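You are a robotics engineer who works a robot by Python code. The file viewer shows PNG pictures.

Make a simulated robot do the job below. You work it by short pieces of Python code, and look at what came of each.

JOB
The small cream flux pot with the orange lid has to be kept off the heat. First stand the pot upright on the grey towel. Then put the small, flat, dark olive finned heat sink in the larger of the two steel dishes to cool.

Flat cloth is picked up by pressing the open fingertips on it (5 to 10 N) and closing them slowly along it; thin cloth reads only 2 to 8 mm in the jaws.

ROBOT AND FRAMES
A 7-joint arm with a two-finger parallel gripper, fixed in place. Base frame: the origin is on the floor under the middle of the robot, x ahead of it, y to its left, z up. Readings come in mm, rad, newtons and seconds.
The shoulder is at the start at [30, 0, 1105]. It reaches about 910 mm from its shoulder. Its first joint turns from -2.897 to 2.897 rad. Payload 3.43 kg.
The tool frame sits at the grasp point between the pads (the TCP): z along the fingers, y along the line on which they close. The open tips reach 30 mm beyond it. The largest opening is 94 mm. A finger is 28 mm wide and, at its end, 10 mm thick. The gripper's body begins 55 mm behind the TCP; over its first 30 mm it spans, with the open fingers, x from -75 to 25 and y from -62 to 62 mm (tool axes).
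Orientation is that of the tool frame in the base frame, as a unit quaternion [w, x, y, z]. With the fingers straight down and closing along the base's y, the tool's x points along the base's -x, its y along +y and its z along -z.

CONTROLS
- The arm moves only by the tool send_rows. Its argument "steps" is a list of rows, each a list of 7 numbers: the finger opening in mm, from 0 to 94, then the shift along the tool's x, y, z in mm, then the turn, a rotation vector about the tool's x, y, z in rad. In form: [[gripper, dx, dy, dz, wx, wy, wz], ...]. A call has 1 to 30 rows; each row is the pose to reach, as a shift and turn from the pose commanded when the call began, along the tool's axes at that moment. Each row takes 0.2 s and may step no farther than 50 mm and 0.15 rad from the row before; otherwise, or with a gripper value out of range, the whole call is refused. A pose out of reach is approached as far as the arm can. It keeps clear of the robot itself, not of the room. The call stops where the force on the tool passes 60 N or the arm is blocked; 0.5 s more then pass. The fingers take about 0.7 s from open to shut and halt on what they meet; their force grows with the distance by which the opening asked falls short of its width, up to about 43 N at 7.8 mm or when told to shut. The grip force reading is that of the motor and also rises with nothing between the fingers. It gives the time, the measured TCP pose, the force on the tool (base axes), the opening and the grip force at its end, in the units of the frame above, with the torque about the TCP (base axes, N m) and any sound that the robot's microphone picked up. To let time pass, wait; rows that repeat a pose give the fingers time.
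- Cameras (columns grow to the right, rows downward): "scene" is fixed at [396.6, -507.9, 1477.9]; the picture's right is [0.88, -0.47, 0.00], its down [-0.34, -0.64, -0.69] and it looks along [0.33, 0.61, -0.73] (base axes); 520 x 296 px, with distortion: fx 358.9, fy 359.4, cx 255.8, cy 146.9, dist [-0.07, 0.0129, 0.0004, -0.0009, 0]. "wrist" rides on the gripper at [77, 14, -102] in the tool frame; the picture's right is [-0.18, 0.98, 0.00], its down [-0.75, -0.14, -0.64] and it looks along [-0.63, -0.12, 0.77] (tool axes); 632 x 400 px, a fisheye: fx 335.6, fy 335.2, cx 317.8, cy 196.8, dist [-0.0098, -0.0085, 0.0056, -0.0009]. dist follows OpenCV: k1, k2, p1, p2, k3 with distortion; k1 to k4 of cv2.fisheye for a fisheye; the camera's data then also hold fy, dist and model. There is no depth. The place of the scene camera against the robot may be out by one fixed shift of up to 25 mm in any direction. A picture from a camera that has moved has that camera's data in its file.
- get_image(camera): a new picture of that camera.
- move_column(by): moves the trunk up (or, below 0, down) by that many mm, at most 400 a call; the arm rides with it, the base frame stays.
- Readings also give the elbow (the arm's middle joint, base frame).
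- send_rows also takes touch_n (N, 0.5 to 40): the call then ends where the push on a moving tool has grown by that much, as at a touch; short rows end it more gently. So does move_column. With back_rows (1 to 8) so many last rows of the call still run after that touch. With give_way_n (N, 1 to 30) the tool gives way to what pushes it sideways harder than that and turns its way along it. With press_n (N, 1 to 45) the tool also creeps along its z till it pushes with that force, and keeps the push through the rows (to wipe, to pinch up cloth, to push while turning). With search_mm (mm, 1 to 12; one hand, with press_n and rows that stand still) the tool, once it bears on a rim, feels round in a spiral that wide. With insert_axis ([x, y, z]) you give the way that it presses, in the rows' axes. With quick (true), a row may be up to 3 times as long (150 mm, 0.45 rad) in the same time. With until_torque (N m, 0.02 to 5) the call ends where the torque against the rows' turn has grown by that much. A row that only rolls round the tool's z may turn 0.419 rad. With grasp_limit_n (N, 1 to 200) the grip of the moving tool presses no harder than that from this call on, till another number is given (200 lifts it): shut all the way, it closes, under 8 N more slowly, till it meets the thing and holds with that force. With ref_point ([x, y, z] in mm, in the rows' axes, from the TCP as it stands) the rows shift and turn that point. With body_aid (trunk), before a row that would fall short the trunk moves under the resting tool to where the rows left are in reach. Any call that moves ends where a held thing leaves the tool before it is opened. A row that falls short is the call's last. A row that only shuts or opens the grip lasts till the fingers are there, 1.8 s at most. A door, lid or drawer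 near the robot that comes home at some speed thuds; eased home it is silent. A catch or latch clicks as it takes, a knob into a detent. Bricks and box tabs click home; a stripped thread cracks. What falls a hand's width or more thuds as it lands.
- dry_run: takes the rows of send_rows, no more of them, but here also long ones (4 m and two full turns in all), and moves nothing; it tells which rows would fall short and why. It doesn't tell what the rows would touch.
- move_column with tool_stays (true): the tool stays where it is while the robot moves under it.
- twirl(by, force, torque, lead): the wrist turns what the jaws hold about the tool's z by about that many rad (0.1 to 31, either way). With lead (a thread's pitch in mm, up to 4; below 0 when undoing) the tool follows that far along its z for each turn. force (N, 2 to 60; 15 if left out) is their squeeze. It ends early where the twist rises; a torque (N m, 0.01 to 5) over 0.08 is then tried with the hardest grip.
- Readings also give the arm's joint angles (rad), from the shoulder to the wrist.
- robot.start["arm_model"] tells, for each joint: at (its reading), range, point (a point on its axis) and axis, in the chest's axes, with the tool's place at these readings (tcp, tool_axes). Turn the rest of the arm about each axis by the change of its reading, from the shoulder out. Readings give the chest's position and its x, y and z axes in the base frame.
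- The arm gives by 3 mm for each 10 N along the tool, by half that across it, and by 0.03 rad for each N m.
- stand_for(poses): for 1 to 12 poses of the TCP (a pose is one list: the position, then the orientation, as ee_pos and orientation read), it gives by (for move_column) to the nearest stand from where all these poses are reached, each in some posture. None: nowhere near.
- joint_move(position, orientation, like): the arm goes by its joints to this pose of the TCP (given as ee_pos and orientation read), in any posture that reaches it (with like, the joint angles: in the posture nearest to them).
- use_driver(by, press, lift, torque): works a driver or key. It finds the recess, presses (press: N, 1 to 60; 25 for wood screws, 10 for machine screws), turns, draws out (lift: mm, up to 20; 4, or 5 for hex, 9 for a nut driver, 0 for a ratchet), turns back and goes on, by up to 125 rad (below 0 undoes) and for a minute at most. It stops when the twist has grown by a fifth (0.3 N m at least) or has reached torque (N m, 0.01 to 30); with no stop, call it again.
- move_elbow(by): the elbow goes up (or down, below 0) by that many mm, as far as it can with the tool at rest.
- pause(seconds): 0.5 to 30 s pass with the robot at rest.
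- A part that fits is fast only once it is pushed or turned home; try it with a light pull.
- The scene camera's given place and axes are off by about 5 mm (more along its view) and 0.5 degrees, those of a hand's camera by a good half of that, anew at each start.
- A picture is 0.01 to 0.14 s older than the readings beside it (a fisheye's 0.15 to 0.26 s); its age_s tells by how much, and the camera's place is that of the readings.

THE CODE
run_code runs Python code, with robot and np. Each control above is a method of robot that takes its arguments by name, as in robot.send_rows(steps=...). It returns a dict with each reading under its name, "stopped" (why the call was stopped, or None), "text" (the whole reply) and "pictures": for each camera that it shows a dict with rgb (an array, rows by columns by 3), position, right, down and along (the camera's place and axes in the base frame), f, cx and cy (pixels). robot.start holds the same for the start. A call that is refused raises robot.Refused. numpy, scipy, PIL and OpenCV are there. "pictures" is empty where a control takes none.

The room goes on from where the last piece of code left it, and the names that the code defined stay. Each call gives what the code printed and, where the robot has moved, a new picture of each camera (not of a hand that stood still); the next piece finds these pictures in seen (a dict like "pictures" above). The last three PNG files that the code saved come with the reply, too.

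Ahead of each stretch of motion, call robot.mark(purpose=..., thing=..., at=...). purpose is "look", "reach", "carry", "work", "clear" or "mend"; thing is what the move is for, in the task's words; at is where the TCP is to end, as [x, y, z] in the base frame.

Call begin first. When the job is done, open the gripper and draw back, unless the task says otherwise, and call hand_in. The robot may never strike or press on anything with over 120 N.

Request:
begin()

```text
The code runs in /workdir/runs/start0.
t: 0.0
ee_pos: [362.9, -53.1, 983.2]
orientation: [0.0, 0.0, 1.0, -0.001]
contact_force: [-0.5, 0.1, 0.7]
wrist_torque: [0.01, 0.0, -0.02]
grip_width: 94.0
gripper_force: 0.0
joint angles: [0.079, 0.241, -0.091, 2.327, 0.04, 0.576, -0.202]
elbow: [155.0, -14.3, 1449.7]
trunk travel left (down, up): [-115.0, 475.0]
chest position: [-0.3, -0.1, 1104.8]
chest axes: [[1.0, 0.0004, -0.0002], [-0.0004, 1.0, 0.0], [0.0002, 0.0, 1.0]]
at 0 s; pictures: scene, wrist
```

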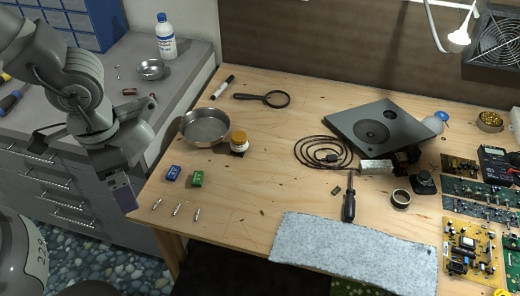

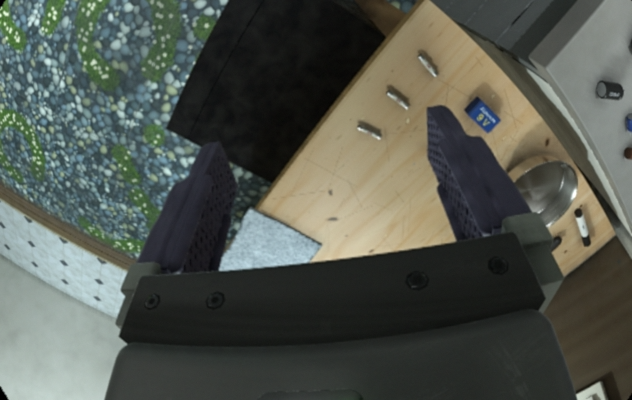

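```python
import numpy as np, cv2
from PIL import Image
print(robot.start.keys())
for k,v in robot.start.items():
    if k!='pictures': print(k, v)
for c,p in robot.start['pictures'].items():
    print(c,{k:v for k,v in p.items() if k!='rgb'})
S0=robot.start['pictures']['scene']; W0=robot.start['pictures']['wrist']
def crop(p,box,s,name):
    im=Image.fromarray(p['rgb'] if isinstance(p,dict) else p).crop(box)
    im=im.resize((im.width*s,im.height*s),Image.BICUBIC); im.save(name)
crop(S0,(0,0,520,296),3,'a.png')
crop(S0,(160,90,280,200),9,'b.png')
crop(W0,(0,0,632,400),2,'c.png')
```

```text
dict_keys(['stopped', 'text', 't', 'ee_pos', 'orientation', 'contact_force', 'wrist_torque', 'grip_width', 'gripper_force', 'joint angles', 'elbow', 'trunk travel left (down, up)', 'chest position', 'chest axes', 'pictures', 'arm_model'])
stopped None
text t: 0.0
ee_pos: [362.9, -53.1, 983.2]
orientation: [0.0, 0.0, 1.0, -0.001]
contact_force: [-0.5, 0.1, 0.7]
wrist_torque: [0.01, 0.0, -0.02]
grip_width: 94.0
gripper_force: 0.0
joint angles: [0.079, 0.241, -0.091, 2.327, 0.04, 0.576, -0.202]
elbow: [155.0, -14.3, 1449.7]
trunk travel left (down, up): [-115.0, 475.0]
chest position: [-0.3, -0.1, 1104.8]
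chest axes: [[1.0, 0.0004, -0.0002], [-0.0004, 1.0, 0.0], [0.0002, 0.0, 1.0]]
t 0.0
ee_pos [362.9, -53.1, 983.2]
orientation [0.0, 0.0, 1.0, -0.001]
contact_force [-0.5, 0.1, 0.7]
wrist_torque [0.01, 0.0, -0.02]
grip_width 94.0
gripper_force 0.0
joint angles [0.079, 0.241, -0.091, 2.327, 0.04, 0.576, -0.202]
elbow [155.0, -14.3, 1449.7]
trunk travel left (down, up) [-115.0, 475.0]
chest position [-0.3, -0.1, 1104.8]
chest axes [[1.0, 0.0004, -0.0002], [-0.0004, 1.0, 0.0], [0.0002, 0.0, 1.0]]
arm_model {'at': [0.07871, 0.24103, -0.09163, 2.32652, 0.04032, 0.57544, -0.20193], 'range': [[-2.86234, 2.86234], [-1.46608, 2.05949], [-2.56563, 2.56563], [0.03491, 2.56563], [-2.86234, 2.86234], [-2.00713, 2.00713], [-3.00197, 3.00197]], 'point': [[29.8, 0.0, -165.4], [29.8, 0.0, 0.2], [55.8, -2.0, 106.3], [152.3, -13.1, 344.8], [240.7, -29.6, 275.0], [362.6, -54.5, 83.4], [362.6, -54.4, 13.4]], 'axis': [[0.0002, 0.0, -1.0], [0.0786, 0.9969, 0.0], [0.2378, -0.0187, 0.9711], [0.1668, 0.9857, -0.0218], [0.5334, -0.1088, -0.8389], [0.2001, 0.9798, 0.0001], [0.0001, 0.0001, -1.0]], 'slides': [False, False, False, False, False, False, False], 'tcp': [362.6, -54.4, -121.6], 'tool_axes': [[-1.0, -0.0005, -0.0001], [-0.0005, 1.0, 0.0001], [0.0001, 0.0001, -1.0]]}
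scene {'position': array([ 396.6, -507.9, 1477.9]), 'right': array([ 0.881 , -0.4731,  0.    ]), 'down': array([-0.3437, -0.6401, -0.6871]), 'along': array([ 0.3251,  0.6054, -0.7265]), 'f': 358.9, 'cx': 255.8, 'cy': 146.9, 'fy': 359.4, 'dist': array([-0.07  ,  0.0129,  0.0004, -0.0009,  0.    ]), 'model': 'radial', 'age_s': 0.074}
wrist {'position': array([ 283.6,  -39.6, 1083.9]), 'right': array([ 1.830e-01,  9.832e-01, -5.000e-04]), 'down': array([ 0.7533, -0.1398,  0.6427]), 'along': array([ 0.6319, -0.118 , -0.766 ]), 'f': 335.6, 'cx': 317.8, 'cy': 196.8, 'fy': 335.2, 'dist': array([-0.0098, -0.0085,  0.0056, -0.0009]), 'model': 'fisheye', 'age_s': 0.207}
at 0 s; pictures: a.png, b.png, c.png
```

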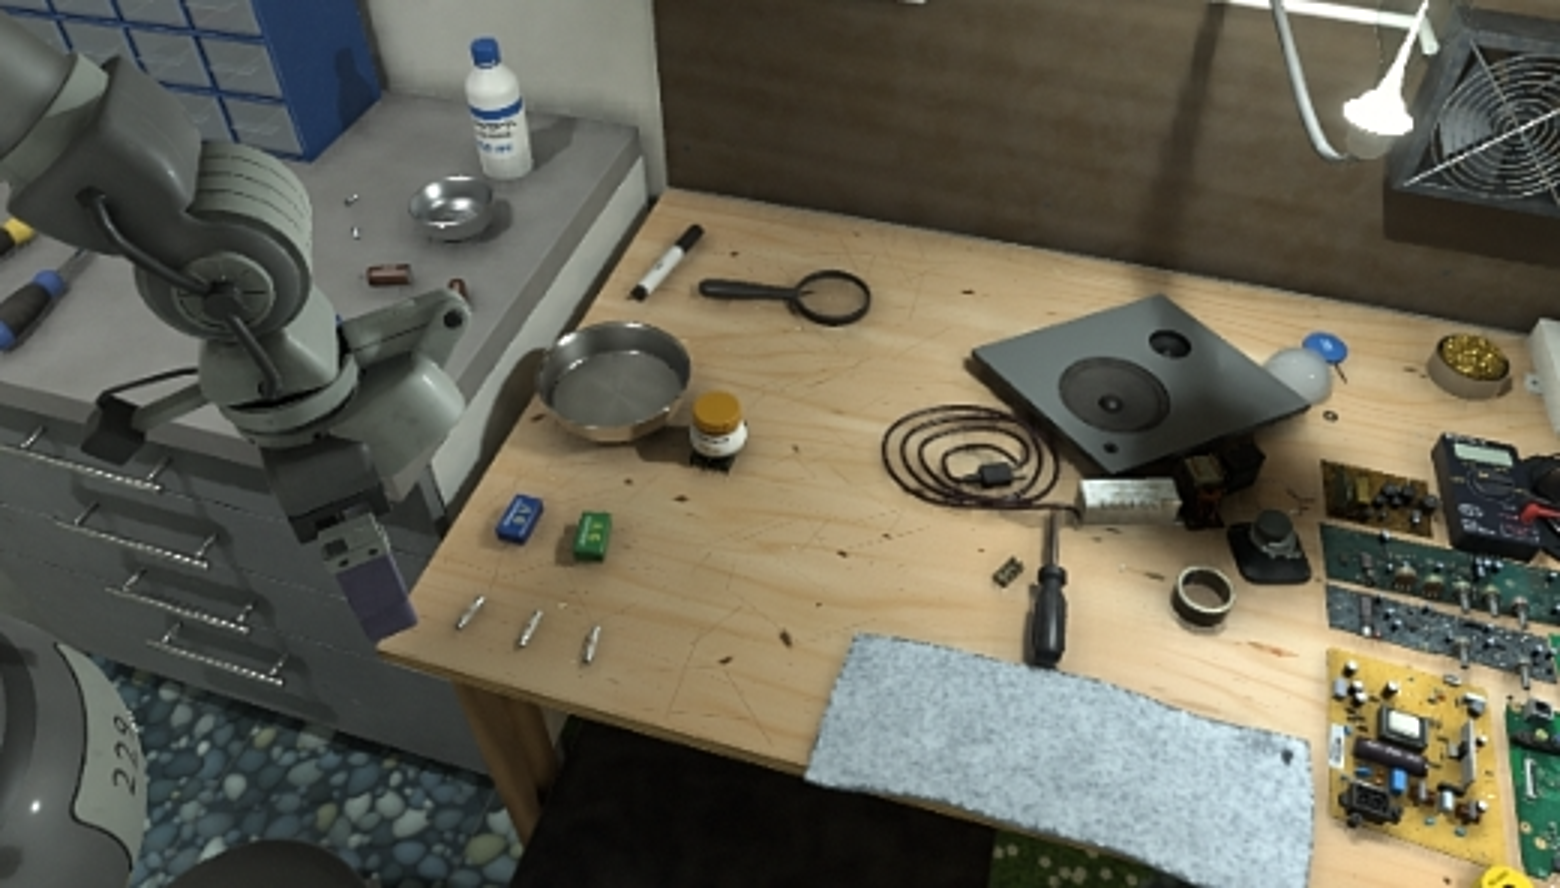

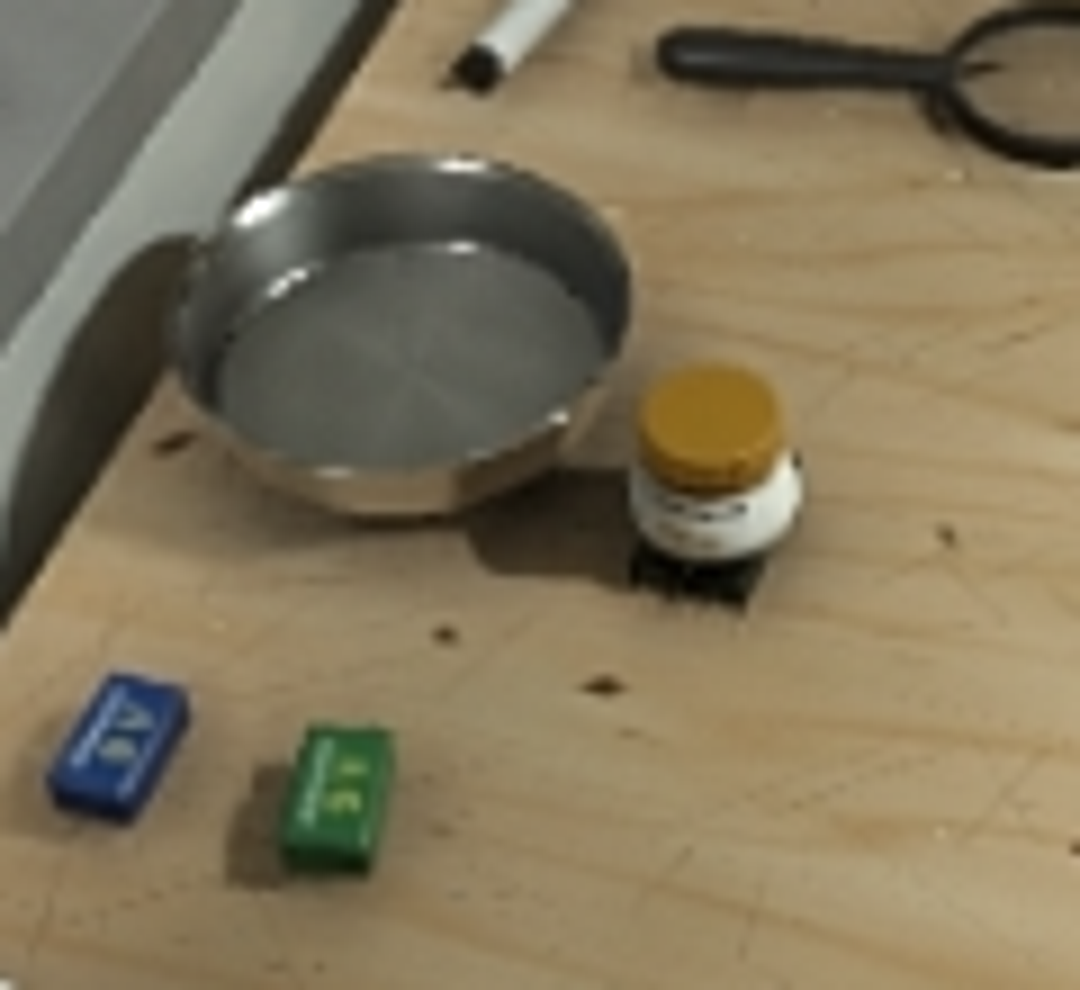

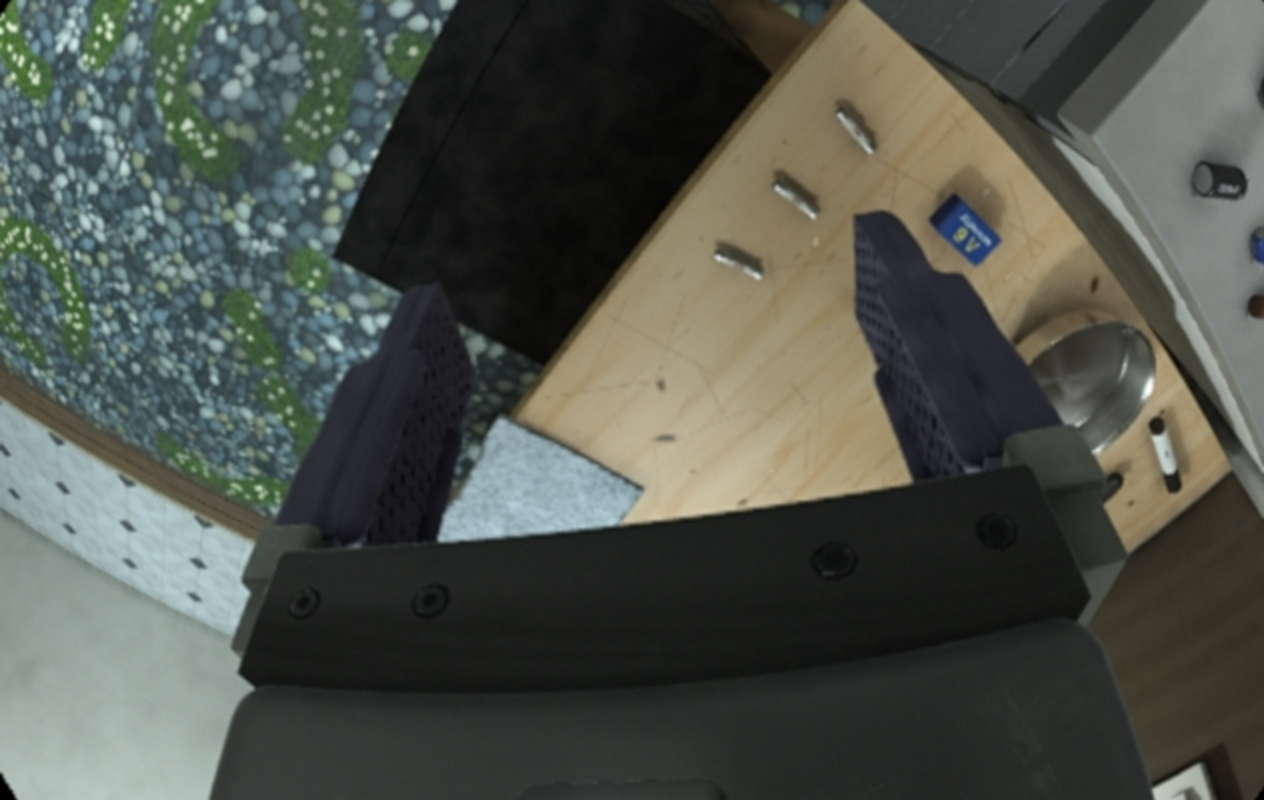

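```python
from scipy.spatial.transform import Rotation as Rot
from scipy.optimize import least_squares
def Kof(p): return np.array([[p['f'],0,p['cx']],[0,p['fy'],p['cy']],[0,0,1.]])
def Rof(p):
    R=np.stack([p['right'],p['down'],p['along']],1); u,s,vt=np.linalg.svd(R); return u@vt
def ray(p,uv):
    a=np.array(uv,float).reshape(-1,1,2)
    if p['model']=='fisheye': n=cv2.fisheye.undistortPoints(a,Kof(p),np.array(p['dist'],float))
    else: n=cv2.undistortPoints(a,Kof(p),np.array(p['dist'],float))
    n=n.reshape(-1,2); d=np.c_[n,np.ones(len(n))]@Rof(p).T
    d/=np.linalg.norm(d,axis=1)[:,None]
    return d[0] if np.ndim(uv)==1 else d
def proj(p,X):
    Y=(np.array(X,float).reshape(-1,3)-p['position'])@Rof(p)
    if p['model']=='fisheye': uv,_=cv2.fisheye.projectPoints(Y.reshape(-1,1,3),np.zeros(3),np.zeros(3),Kof(p),np.array(p['dist'],float))
    else: uv,_=cv2.projectPoints(Y,np.zeros(3),np.zeros(3),Kof(p),np.array(p['dist'],float))
    uv=uv.reshape(-1,2); return uv[0] if np.ndim(X)==1 else uv
def onz(p,uv,z):
    d=ray(p,uv); o=np.array(p['position'])
    return o+d*((z-o[2])/d[...,2])[...,None]
def tri(obs):
    A=np.zeros((3,3));b=np.zeros(3)
    for p,uv in obs:
        d=ray(p,uv);M=np.eye(3)-np.outer(d,d);A+=M;b+=M@p['position']
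    X=np.linalg.solve(A,b)
    return X,[float(np.linalg.norm(np.cross(X-p['position'],ray(p,uv)))) for p,uv in obs]
np.set_printoptions(precision=1,suppress=True)
s=lambda x,y:((x+.5)/3-.5,(y+.5)/3-.5)
w=lambda x,y:((x+.5)/2-.5,(y+.5)/2-.5)
pairs={'c1':(s(471,612),w(856,128)),'c2':(s(530,629),w(796,195)),'c3':(s(592,645),w(738,261)),
'knot1':(s(785,638),w(665,438)),'knot2':(s(725,660),w(661,385)),'towel_far':(s(855,634),w(645,489)),'towel_near':(s(806,777),w(500,417)),
'blue':(s(521,514),w(968,231)),'knot3':(s(538,417),w(1095,285)),'penA':(s(638,294),w(1157,426)),'corner':(s(668,190),w(1231,470))}
for k,(a,b) in pairs.items(): print(k,*tri([(S0,a),(W0,b)]))
```

```text
c1 [416.8  67.9 715.7] [4.1729579673448765, 4.172957967344978]
c2 [455.8  28.5 715.2] [3.940744072759902, 3.9407440727598058]
c3 [495.8 -11.5 716. ] [4.14521694763007, 4.145216947630115]
knot1 [640.4 -80.5 714.5] [4.501224189537197, 4.5012241895370515]
knot2 [587.  -75.5 714.9] [3.944262789716947, 3.9442627897169147]
towel_far [ 693.3 -105.6  716. ] [4.315225626487636, 4.315225626487469]
towel_near [ 593.1 -197.8  718.7] [4.468430120322545, 4.468430120322533]
blue [490.4 143.1 722.4] [4.768400922183813, 4.768400922183915]
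knot3 [551.  267.7 710.4] [2.684528987706307, 2.684528987706294]
penA [713.4 387.3 721.7] [1.7877721096305128, 1.7877721096305275]
corner [834.2 574.8 712.5] [0.01947952112430068, 0.019479521124403536]
at 0 s; pictures: none, as the robot has not moved
```

```python
b=lambda x,y:(160+(x+.5)/9-.5,90+(y+.5)/9-.5)
zt=712
print('sink corners',onz(S0,[b(632,590),b(745,612),b(803,458)],zt))
for h in (50,60,70): print('lid',h,onz(S0,[b(710,412),b(640,412),b(781,412)],zt+h))
print('body',onz(S0,[b(628,490),b(803,490)],zt+30))
print('dish rim',onz(S0,[b(172,320),b(632,300),b(400,153),b(400,476)],zt+35))
print('dish bottom',onz(S0,[b(215,380),b(605,335),b(408,362)],zt+2))
print('towel',onz(S0,[s(855,634),s(806,777),s(1311,741),s(1310,887),s(1090,680),s(1040,830)],zt+3))
print('small dish',onz(S0,[s(409,205),s(495,200)],zt+150),onz(S0,[s(409,205),s(495,200)],zt+30))
print('screwdriver',onz(S0,[s(1045,665),s(1053,510)],zt+10))
print('table edge',onz(S0,[s(380,645),s(800,762),s(668,190)],zt))
print('tcp in scene',proj(S0,[[362.9,-53.1-52,953],[362.9,-53.1+52,953],[362.9,-53.1,983.2]])*3)
ims=[robot.get_image(camera='scene')['pictures']['scene']['rgb'].astype(float) for i in range(8)]
SA=dict(S0); SA['rgb']=np.mean(ims,0).round().astype(np.uint8)
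g=(255*(SA['rgb']/255.)**0.6).astype(np.uint8)
crop(g,(220,122,262,166),22,'a.png')
crop(g,(70,140,160,225),11,'b.png')
crop(g,(310,160,380,230),12,'c.png')
```

```text
sink corners [[658.  137.1 712. ]
 [685.6 111.6 712. ]
 [733.4 163.6 712. ]]
lid 50 [[694.9 151.5 762. ]
 [675.5 162.  762. ]
 [714.6 141.  762. ]]
lid 60 [[690.8 142.3 772. ]
 [671.6 152.6 772. ]
 [710.2 131.9 772. ]]
lid 70 [[686.6 133.1 782. ]
 [667.7 143.3 782. ]
 [705.7 122.8 782. ]]
body [[664.9 150.9 742. ]
 [713.7 124.7 742. ]]
dish rim [[563.2 288.7 747. ]
 [701.8 225.  747. ]
 [662.7 331.7 747. ]
 [602.3 186.  747. ]]
dish bottom [[573.5 289.4 714. ]
 [699.8 246.5 714. ]
 [634.8 266.3 714. ]]
towel [[ 697.2 -101.3  715. ]
 [ 598.  -193.3  715. ]
 [ 961.4 -359.6  715. ]
 [ 872.8 -442.2  715. ]
 [ 842.5 -230.7  715. ]
 [ 728.4 -312.2  715. ]]
small dish [[508.5 465.3 862. ]
 [587.9 431.2 862. ]] [[530.3 654.9 742. ]
 [625.1 614.1 742. ]]
screwdriver [[ 815.  -204.4  722. ]
 [ 924.   -77.3  722. ]]
table edge [[ 341.7   77.9  712. ]
 [ 600.8 -179.1  712. ]
 [ 834.5  575.5  712. ]]
tcp in scene [[385.1 639.6]
 [343.2 516.2]
 [349.  544.1]]
at 0 s; pictures: a.png, b.png, c.png
```

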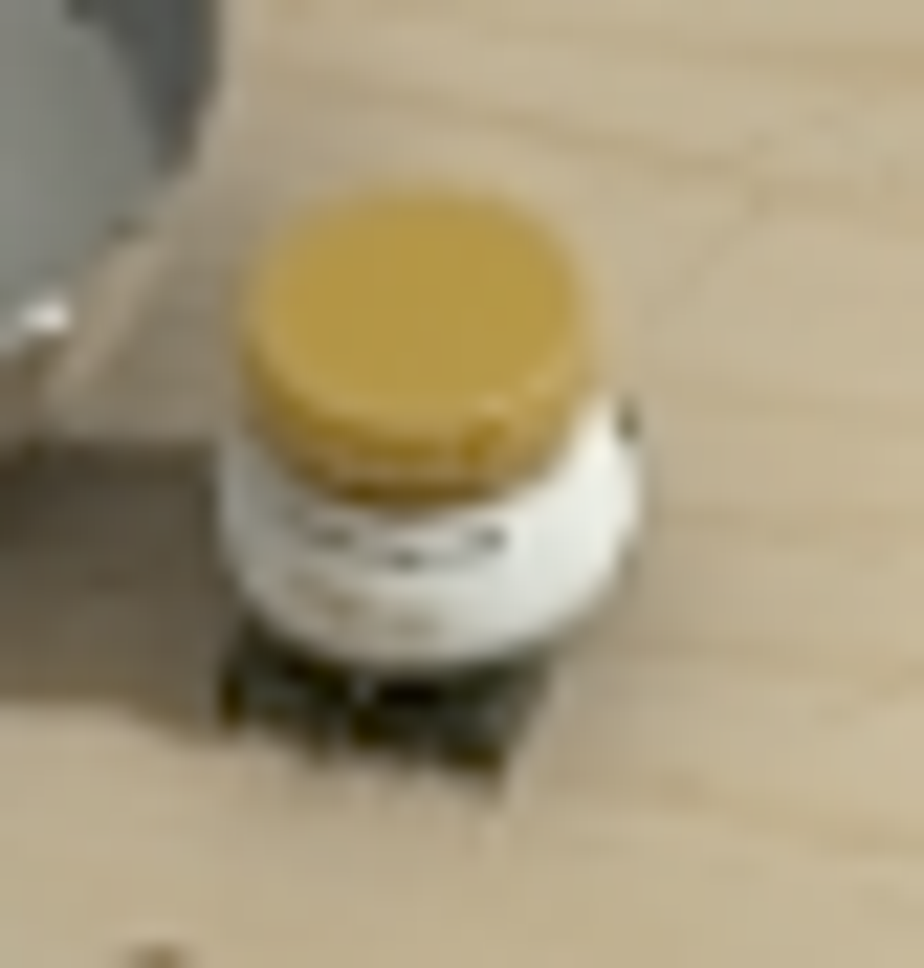

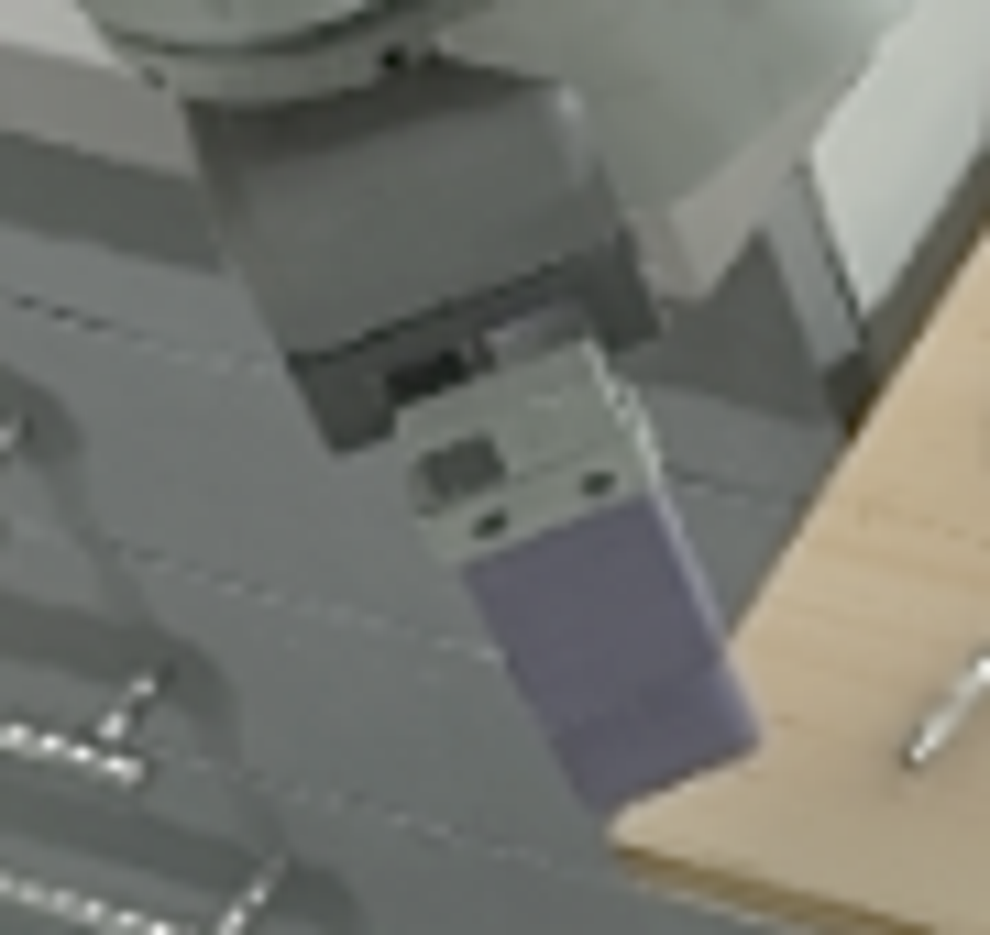

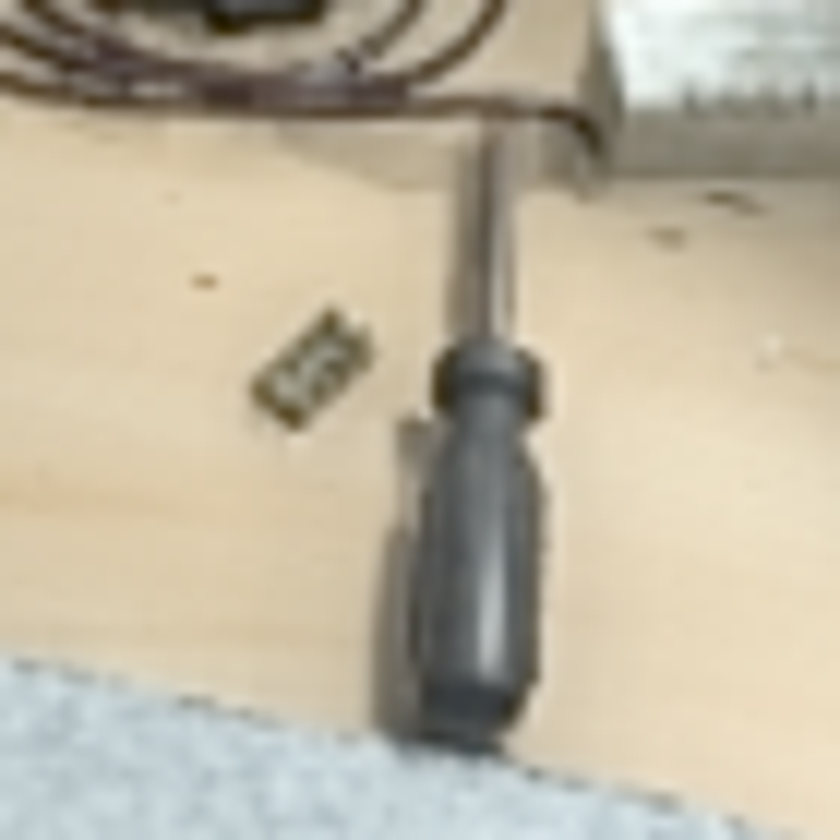

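```python
from scipy.interpolate import CubicSpline, PchipInterpolator
from scipy.spatial.transform import Slerp
R0=np.diag([-1.,1,-1])
def Ryaw(deg): return Rot.from_euler('z',deg,degrees=True).as_matrix()@R0
def q2R(q): return Rot.from_quat([q[1],q[2],q[3],q[0]]).as_matrix()
def R2q(R): x,y,z,w_=Rot.from_matrix(R).as_quat(); return [w_,x,y,z]
cmd={'p':np.array(robot.start['ee_pos']),'R':q2R(robot.start['orientation']),'g':94.}
def bez(P,t):
    P=[np.array(p,float) for p in P]
    while len(P)>1: P=[(1-t)*a+t*b_ for a,b_ in zip(P[:-1],P[1:])]
    return P[0]
def plan(ctrl,R1=None,g1=None,step=46,n=None,rspan=(0,1)):
    P=[cmd['p']]+list(ctrl); R1=cmd['R'] if R1 is None else R1; g1=cmd['g'] if g1 is None else g1
    T=np.linspace(0,1,400); C=np.array([bez(P,t) for t in T]); L=np.r_[0,np.cumsum(np.linalg.norm(np.diff(C,axis=0),axis=1))]
    sl=Slerp([0,1],Rot.from_matrix([cmd['R'],R1]))
    for N in ([n] if n else range(2,31)):
        v=np.minimum(1,np.minimum((np.arange(N)+.7)/3,(N-np.arange(N)-.3)/3)); u=np.cumsum(v)/v.sum(); u=np.clip(u,0,1)
        pts=np.array([[np.interp(x*L[-1],L,C[:,k]) for k in range(3)] for x in u])
        ur=np.clip((u-rspan[0])/(rspan[1]-rspan[0]),0,1); Rs=sl(ur).as_matrix()
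        ang=np.linalg.norm(Rot.from_matrix(cmd['R'].T@R1).as_rotvec())
        if np.max(np.diff(np.r_[0,u]))*L[-1]<=step and np.max(np.diff(np.r_[0,ur]))*ang<=0.14: break
    rows=[[float(cmd['g']+(g1-cmd['g'])*x)]+list(map(float,cmd['R'].T@(p-cmd['p'])))+list(map(float,Rot.from_matrix(cmd['R'].T@R).as_rotvec())) for x,p,R in zip(u,pts,Rs)]
    return rows,{'p':pts[-1],'R':R1,'g':float(g1)}
def go(ctrl,R1=None,g1=None,step=46,n=None,rspan=(0,1),gnow=False,**kw):
    rows,new=plan(ctrl,R1,g1,step,n,rspan)
    if gnow:
        for r_ in rows: r_[0]=new['g']
    r=robot.send_rows(steps=rows,**kw); print(len(rows),'rows\n'+r['text'])
    cmd.update(new)
    if r['stopped']: cmd['p']=np.array(r['ee_pos']); cmd['R']=q2R(r['orientation'])
    return r
print(robot.stand_for(poses=[[691,143,755]+R2q(Ryaw(-45)),[720,-215,745]+R2q(Ryaw(-45)),[691,143,742]+R2q(Ryaw(45)),[632,258,742]+R2q(Ryaw(45))])['text'])
tgt=[688,141,870]
rows,_=plan([[600,90,983],tgt],Ryaw(-45))
d=robot.dry_run(steps=rows); print(d['text'])
```

```text
by: None
every row is in reach
at 0 s; pictures: scene, wrist
```

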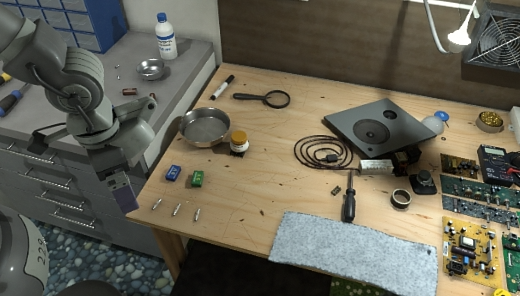

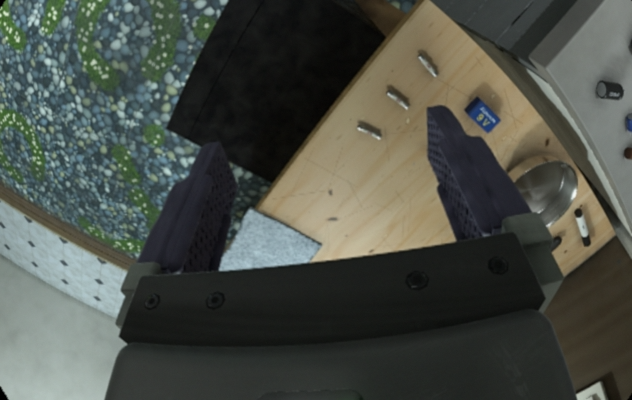

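```python
for p,y in [([691,143,755],-45),([720,-215,745],-45),([690,-190,745],-45),([691,143,742],45),([691,143,742],-45),([632,258,742],45),([632,258,742],-45),([632,258,742],0)]:
    print(p,y,robot.stand_for(poses=[list(map(float,p+R2q(Ryaw(y))))])['text'])
    R=Ryaw(y); row=[94.]+list(map(float,cmd['R'].T@(np.array(p)-cmd['p'])))+list(map(float,Rot.from_matrix(cmd['R'].T@R).as_rotvec()))
    print('   ',robot.dry_run(steps=[row])['text'])
```

```text
[691, 143, 755] -45 by: None
    every row is in reach
[720, -215, 745] -45 by: None
    would fall short: row 1 (row 1: the arm is stretched; short by 38.0 mm and 0.07 rad; no clear posture reaches the last pose from here; it does with the tool turned by [0.0, -0.524, 0.0] rad about the base axes; with body_aid the robot looks for a place from which the rows are in reach)
[690, -190, 745] -45 by: None
    every row is in reach
[691, 143, 742] 45 by: None
    every row is in reach
[691, 143, 742] -45 by: None
    every row is in reach
[632, 258, 742] 45 by: -100.0
    every row is in reach
[632, 258, 742] -45 by: -100.0
    every row is in reach
[632, 258, 742] 0 by: -100.0
    every row is in reach
at 0 s; pictures: scene, wrist
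```

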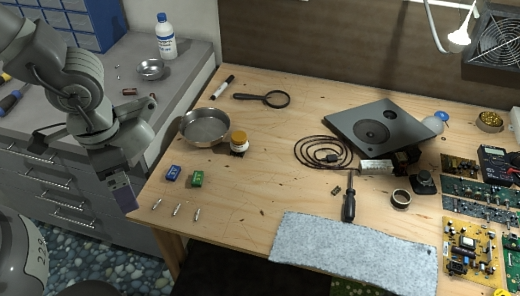

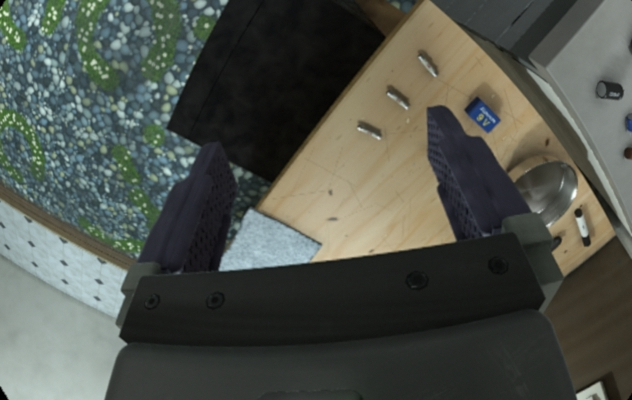

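```python
tgt=[686,141,965]
rows,_=plan([tgt],Ryaw(-45))
d=robot.dry_run(steps=rows); print(d['text'])
if 'every row' in d['text']:
    robot.mark(purpose='reach',thing='flux pot',at=tgt)
    r=go([tgt],Ryaw(-45))
    def pic(c,n=4):
        ps=[robot.get_image(camera=c)['pictures'][c] for i in range(n)]
        p=dict(ps[-1]); p['rgb']=np.mean([q['rgb'].astype(float) for q in ps],0).round().astype(np.uint8); return p
```

```text
every row is in reach
11 rows
t: 3.0
ee_pos: [686.3, 139.2, 965.5]
orientation: [-0.002, 0.384, 0.923, 0.001]
contact_force: [-0.2, 0.2, 0.6]
wrist_torque: [0.02, -0.03, 0.01]
grip_width: 94.0
gripper_force: 0.0
joint angles: [-0.284, 1.096, -0.202, 0.798, 0.192, 1.264, 0.922]
elbow: [360.8, 90.7, 1238.6]
joints allow a turn about the tool's z of: [2.269, -4.189]
trunk travel left (down, up): [-115.0, 475.0]
chest position: [-0.2, -0.0, 1104.8]
chest axes: [[1.0, 0.0, -0.0003], [0.0, 1.0, -0.0001], [0.0003, 0.0001, 1.0]]
at 3 s; pictures: scene, wrist
```

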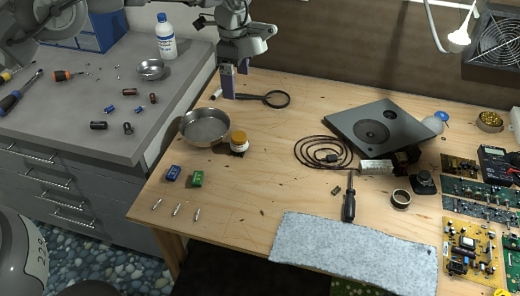

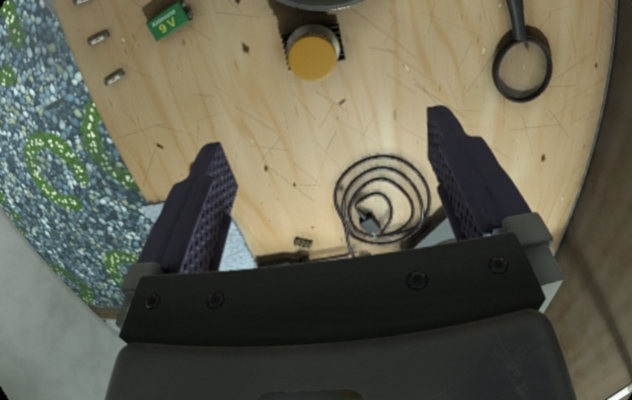

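```python
W1=pic('wrist'); S1=pic('scene')
print({k:v for k,v in W1.items() if k!='rgb'})
crop(W1,(0,0,632,400),2,'a.png')
def gam(p,g=0.6): return (255*(p['rgb']/255.)**g).astype(np.uint8)
crop(gam(W1),(262,0,362,100),10,'b.png')
crop(S1,(0,0,520,296),3,'c.png')
print(tri([(S0,b(710,412)),(W1,(312,58))]))
```

```text
{'position': array([ 642.1,  205.8, 1066.5]), 'right': array([ 0.8,  0.6, -0. ]), 'down': array([ 0.4, -0.6,  0.6]), 'along': array([ 0.4, -0.5, -0.8]), 'f': 335.6, 'cx': 317.8, 'cy': 196.8, 'fy': 335.2, 'dist': array([-0., -0.,  0., -0.]), 'model': 'fisheye', 'age_s': 0.229}
(array([685.5, 134.4, 780.7]), [1.5884021688315313, 1.5884021688316303])
at 3 s; pictures: a.png, b.png, c.png
```

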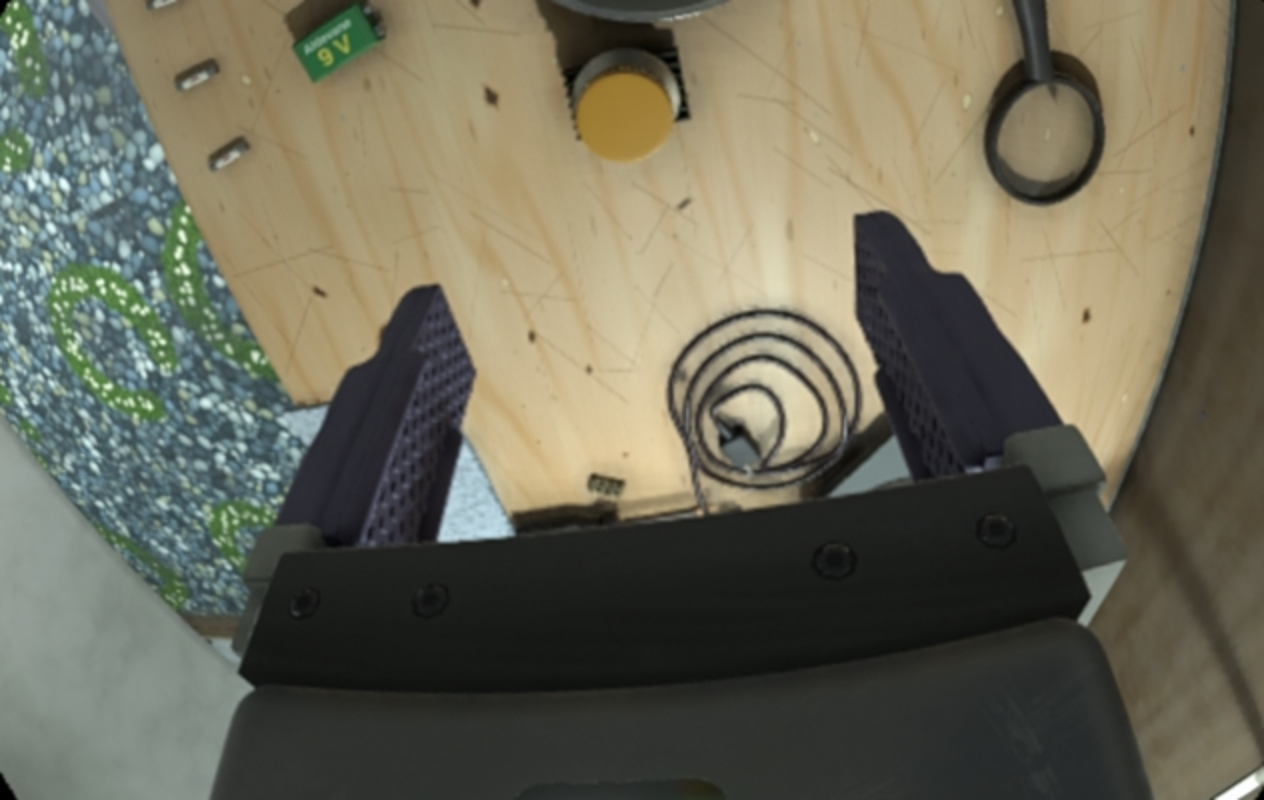

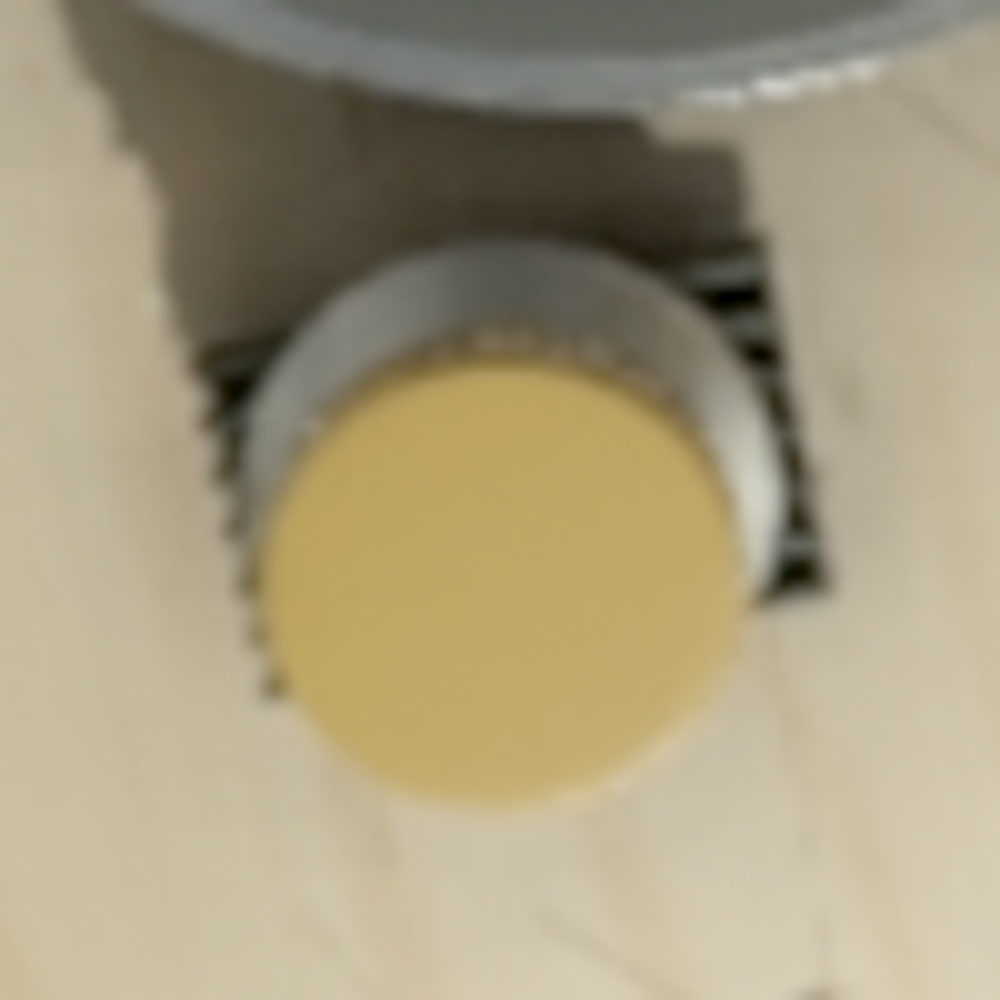

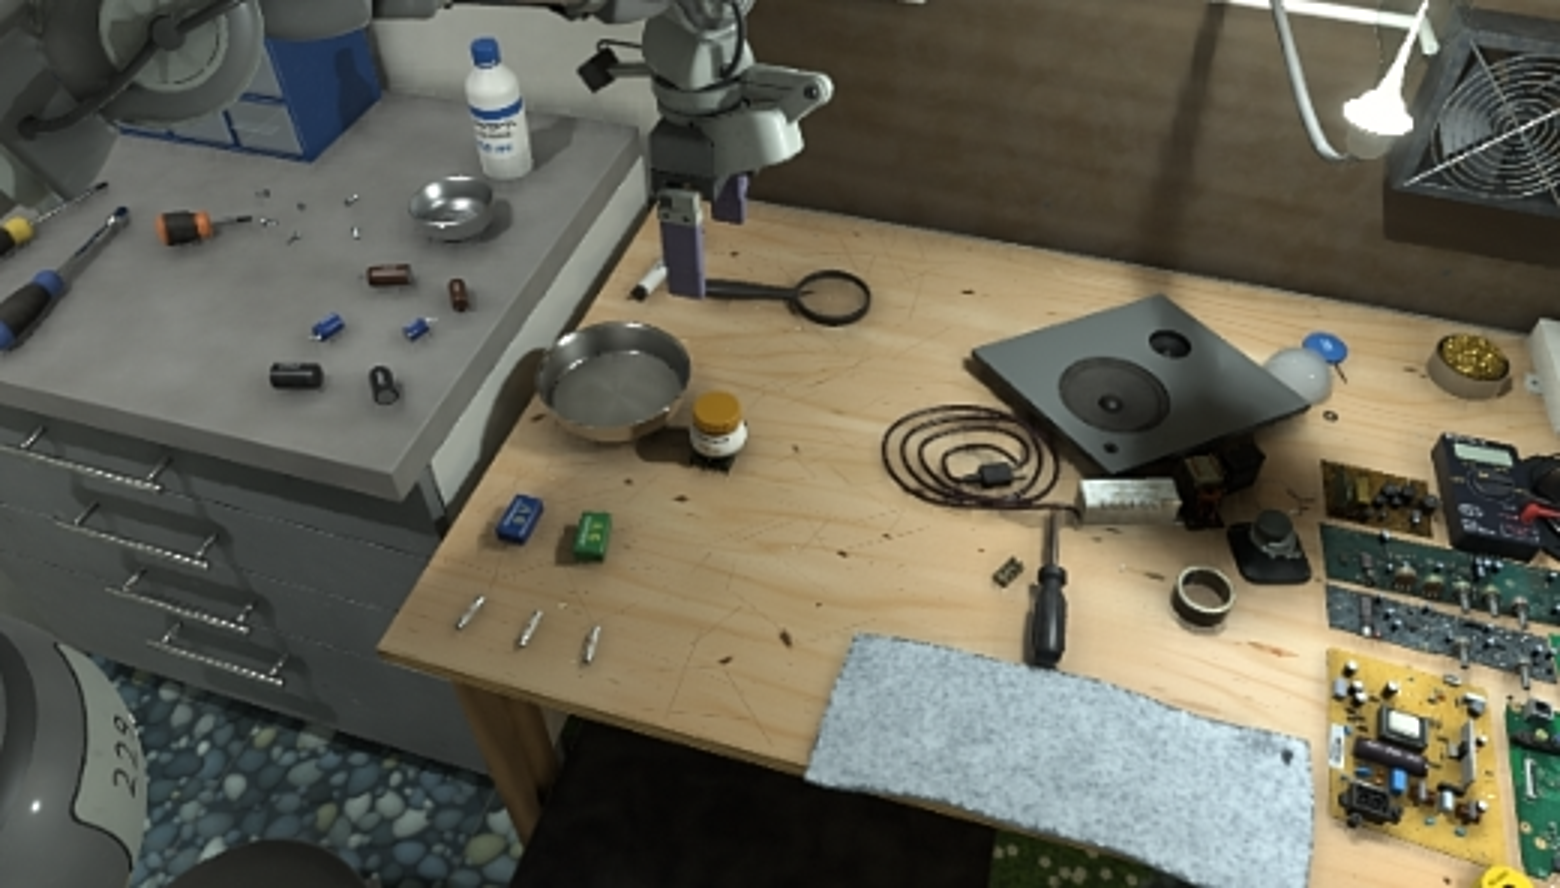

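```python
print('cab corner',tri([(S1,s(396,472)),(W0,w(1092,135))]))
print('cap',tri([(S1,s(384,384)),(W0,w(1220,181))]))
for k,c in {'c2':w(197,75),'c3':w(229,154),'knot1':w(319.5,292)}.items(): print(k,tri([(W0,pairs[k][1]),(W1,c)]),tri([(S0,pairs[k][0]),(W1,c)]))
robot.mark(purpose='reach',thing='flux pot',at=[686,141,865])
r=robot.move_column(by=-100); print(r['text'])
cmd['p']=cmd['p']+[0,0,-100]
W2=pic('wrist'); S2=pic('scene')
crop(W2,(0,0,632,400),2,'a.png')
crop(gam(W2),(250,10,390,150),7,'b.png')
```

```text
cab corner (array([402.8, 191.1, 780.1]), [3.6149505771990698, 3.614950577198994])
cap (array([422.5, 287.4, 797.7]), [2.632115237810376, 2.6321152378103405])
c2 (array([453.7,  23.4, 716.2]), [3.2152426371397924, 3.21524263713996]) (array([458.8,  25. , 724. ]), [0.7738039781384904, 0.7738039781385407])
c3 (array([493.7, -15.8, 716. ]), [2.6368679464989495, 2.636867946498925]) (array([498.1, -13.2, 723.9]), [0.09049235015919463, 0.09049235015928461])
knot1 (array([595.2, -70.2, 745.1]), [11.506309100099328, 11.506309100099283]) (array([612.8, -79.4, 731.5]), [26.2602898482063, 26.260289848206494])
t: 4.9
ee_pos: [685.8, 140.8, 866.2]
orientation: [-0.001, 0.384, 0.923, 0.002]
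contact_force: [0.0, -0.1, 0.5]
wrist_torque: [-0.01, -0.02, 0.02]
grip_width: 94.0
gripper_force: 0.0
joint angles: [-0.288, 1.094, -0.211, 0.805, 0.199, 1.258, 0.916]
elbow: [361.2, 89.4, 1142.4]
trunk travel left (down, up): [-15.0, 575.0]
chest position: [-0.9, 0.1, 1006.1]
chest axes: [[1.0, 0.0, -0.0004], [0.0, 1.0, -0.0001], [0.0004, 0.0001, 1.0]]
at 5 s; pictures: scene, wrist, a.png, b.png
```

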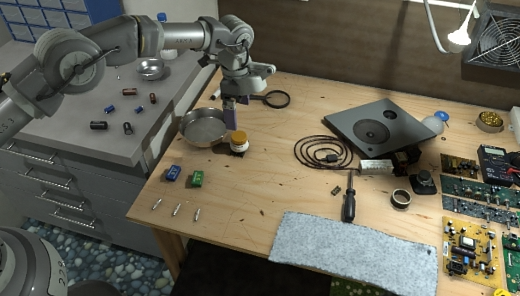

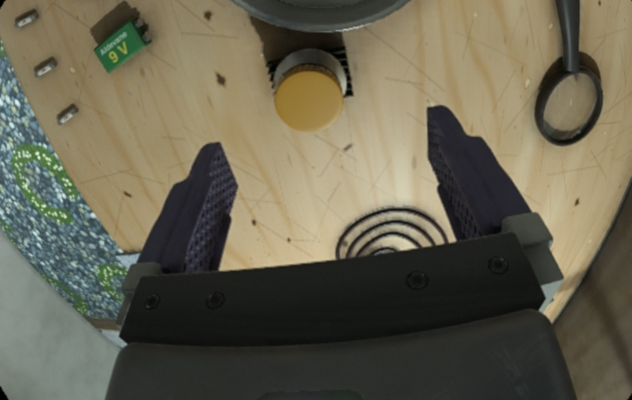

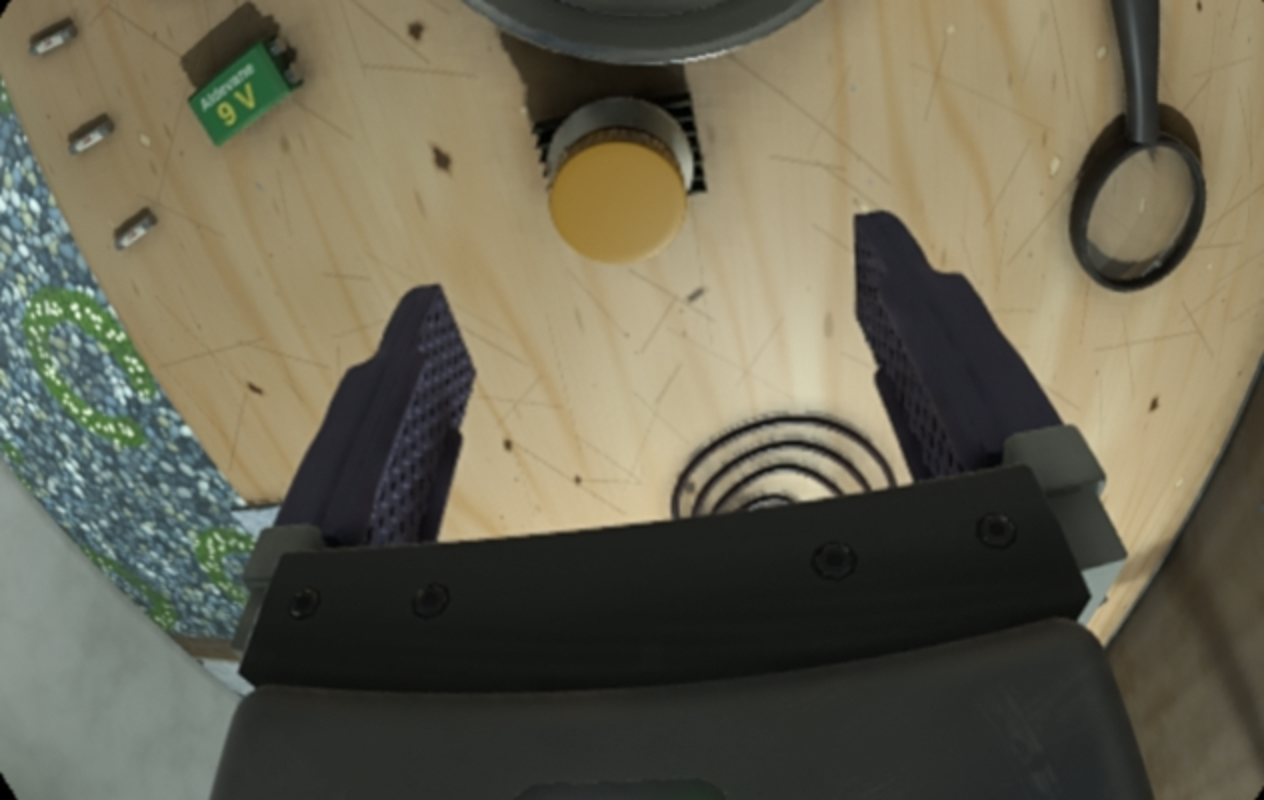

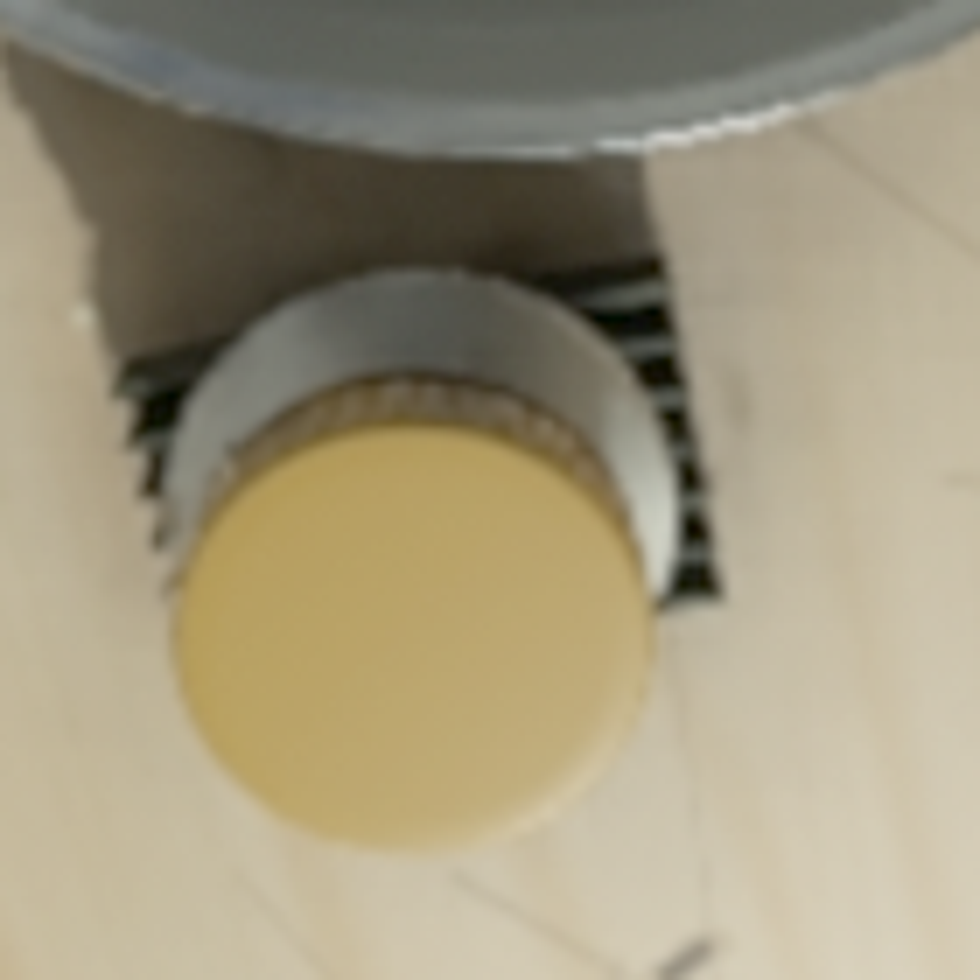

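```python
def cen(p,uv,r=4):
    g=p['rgb'].astype(float).mean(2); u,v=uv
    for it in range(3):
        iu,iv=int(round(u)),int(round(v)); P=g[max(iv-r,0):iv+r+1,iu-r:iu+r+1]
        bg=np.median(np.r_[P[0],P[-1],P[:,0],P[:,-1]]); W=np.clip(bg-P,0,None); W=np.clip(W-0.3*W.max(),0,None)
        yy,xx=np.mgrid[max(iv-r,0):iv+r+1,iu-r:iu+r+1]; u,v=(W*xx).sum()/W.sum(),(W*yy).sum()/W.sum()
    return np.array([u,v])
V={'S':SA,'W0':W0,'W1':W1,'W2':W2}
kn={'A':{'W1':w(491,97),'W2':w(441,158),'S':s(681,498)},'B':{'W2':w(416,31),'S':s(628,481)},
'1':{'S':s(785,638),'W0':w(665,438)},'2':{'S':s(725,660),'W0':w(661,385),'W1':w(319.5,292),'W2':w(255,388)},
'C':{'W1':w(532,336),'W2':w(508,444),'S':s(842,553)},'D':{'W1':w(588,369),'W2':w(577,480),'S':s(887,535)},
'E':{'W1':w(684,204),'W2':w(697,294),'S':s(796,449)},'F':{'W1':w(1086,316),'W2':w(1154,404),'S':s(967,292)},
'G':{'W1':w(1192,131)},'3':{'S':s(538,417),'W0':w(1095,285)}}
del kn['G']
for k in kn:
    for v in kn[k]: kn[k][v]=cen(V[v],kn[k][v],3 if v=='S' else 6)
def corr(p,x):
    q=dict(p); R=Rof(p)
    if p['model']=='fisheye': q['position']=p['position']+R@x[0:3]; R=R@Rot.from_rotvec(x[3:6]).as_matrix()
    else: q['position']=p['position']+x[6:9]; R=R@Rot.from_rotvec(x[9:12]).as_matrix()
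    q['right'],q['down'],q['along']=R.T; return q
def BA():
    names=list(kn)
    def res(x):
        r=[]; C={v:corr(V[v],x) for v in V}
        for i,k in enumerate(names):
            X=np.r_[x[13+2*i:15+2*i],x[12]]
            for v,uv in kn[k].items(): r+=list((proj(C[v],X)-uv)/0.5)
        return np.r_[r,x[0:3]/2.5,x[3:6]/0.005,x[6:9]/14,x[9:12]/0.008]
    x0=np.r_[np.zeros(12),715,np.concatenate([onz(V[list(kn[k])[0]],list(kn[k].values())[0],715)[:2] for k in names])]
    o=least_squares(res,x0,x_scale='jac'); sd=np.sqrt(np.diag(np.linalg.inv(o.jac.T@o.jac)))
    print('wrist',o.x[:3],np.degrees(o.x[3:6]).round(2).tolist(),'scene',o.x[6:9],np.degrees(o.x[9:12]).round(2).tolist(),'z',o.x[12],sd[12]); print(o.fun)
    return o.x
X=BA(); zt=X[12]
def lidpts(p,c,r):
    h=cv2.cvtColor(p['rgb'],cv2.COLOR_RGB2HSV); k=6
    sat=cv2.resize(h[...,1],None,fx=k,fy=k,interpolation=cv2.INTER_CUBIC)
    return sat
print('lid',tri([(corr(SA,X),(220+415/22-.5,122+305/22-.5)),(corr(W1,X),(262+503/10-.5,585/10-.5)),(corr(W2,X),(250+415/7-.5,10+638/7-.5))]))
```

```text
wrist [-1.4 -0.  -0.3] [0.1, -0.84, -0.43] scene [ -4.3  -3.  -11.8] [-0.19, -0.2, 0.08] z 717.6129378041828 2.77252572344876
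[-2.   0.   1.3 -0.1  0.5 -0.7 -0.2  0.   0.2 -0.7 -0.4  0.4  0.1  0.4
 -0.3  0.7 -0.4 -0.1 -1.1  0.1  1.7 -0.8 -1.4  0.   1.1 -0.1  0.1 -0.1
 -1.3 -0.3  1.2  0.2  0.1  0.2 -1.8 -0.1  1.2  0.   0.5 -0.7 -1.2 -0.5
  1.6  1.2 -0.8  0.4  0.1  0.6  0.3  0.1 -0.6 -0.  -0.1  0.3 -2.9 -1.5
 -0.3 -0.2 -0.8 -0.4 -0.4  0.2]
lid (array([678.7, 128.6, 769.2]), [1.11029496214377, 0.9816821993070768, 0.4055970088949322])
at 5 s; pictures: none, as the robot has not moved
```

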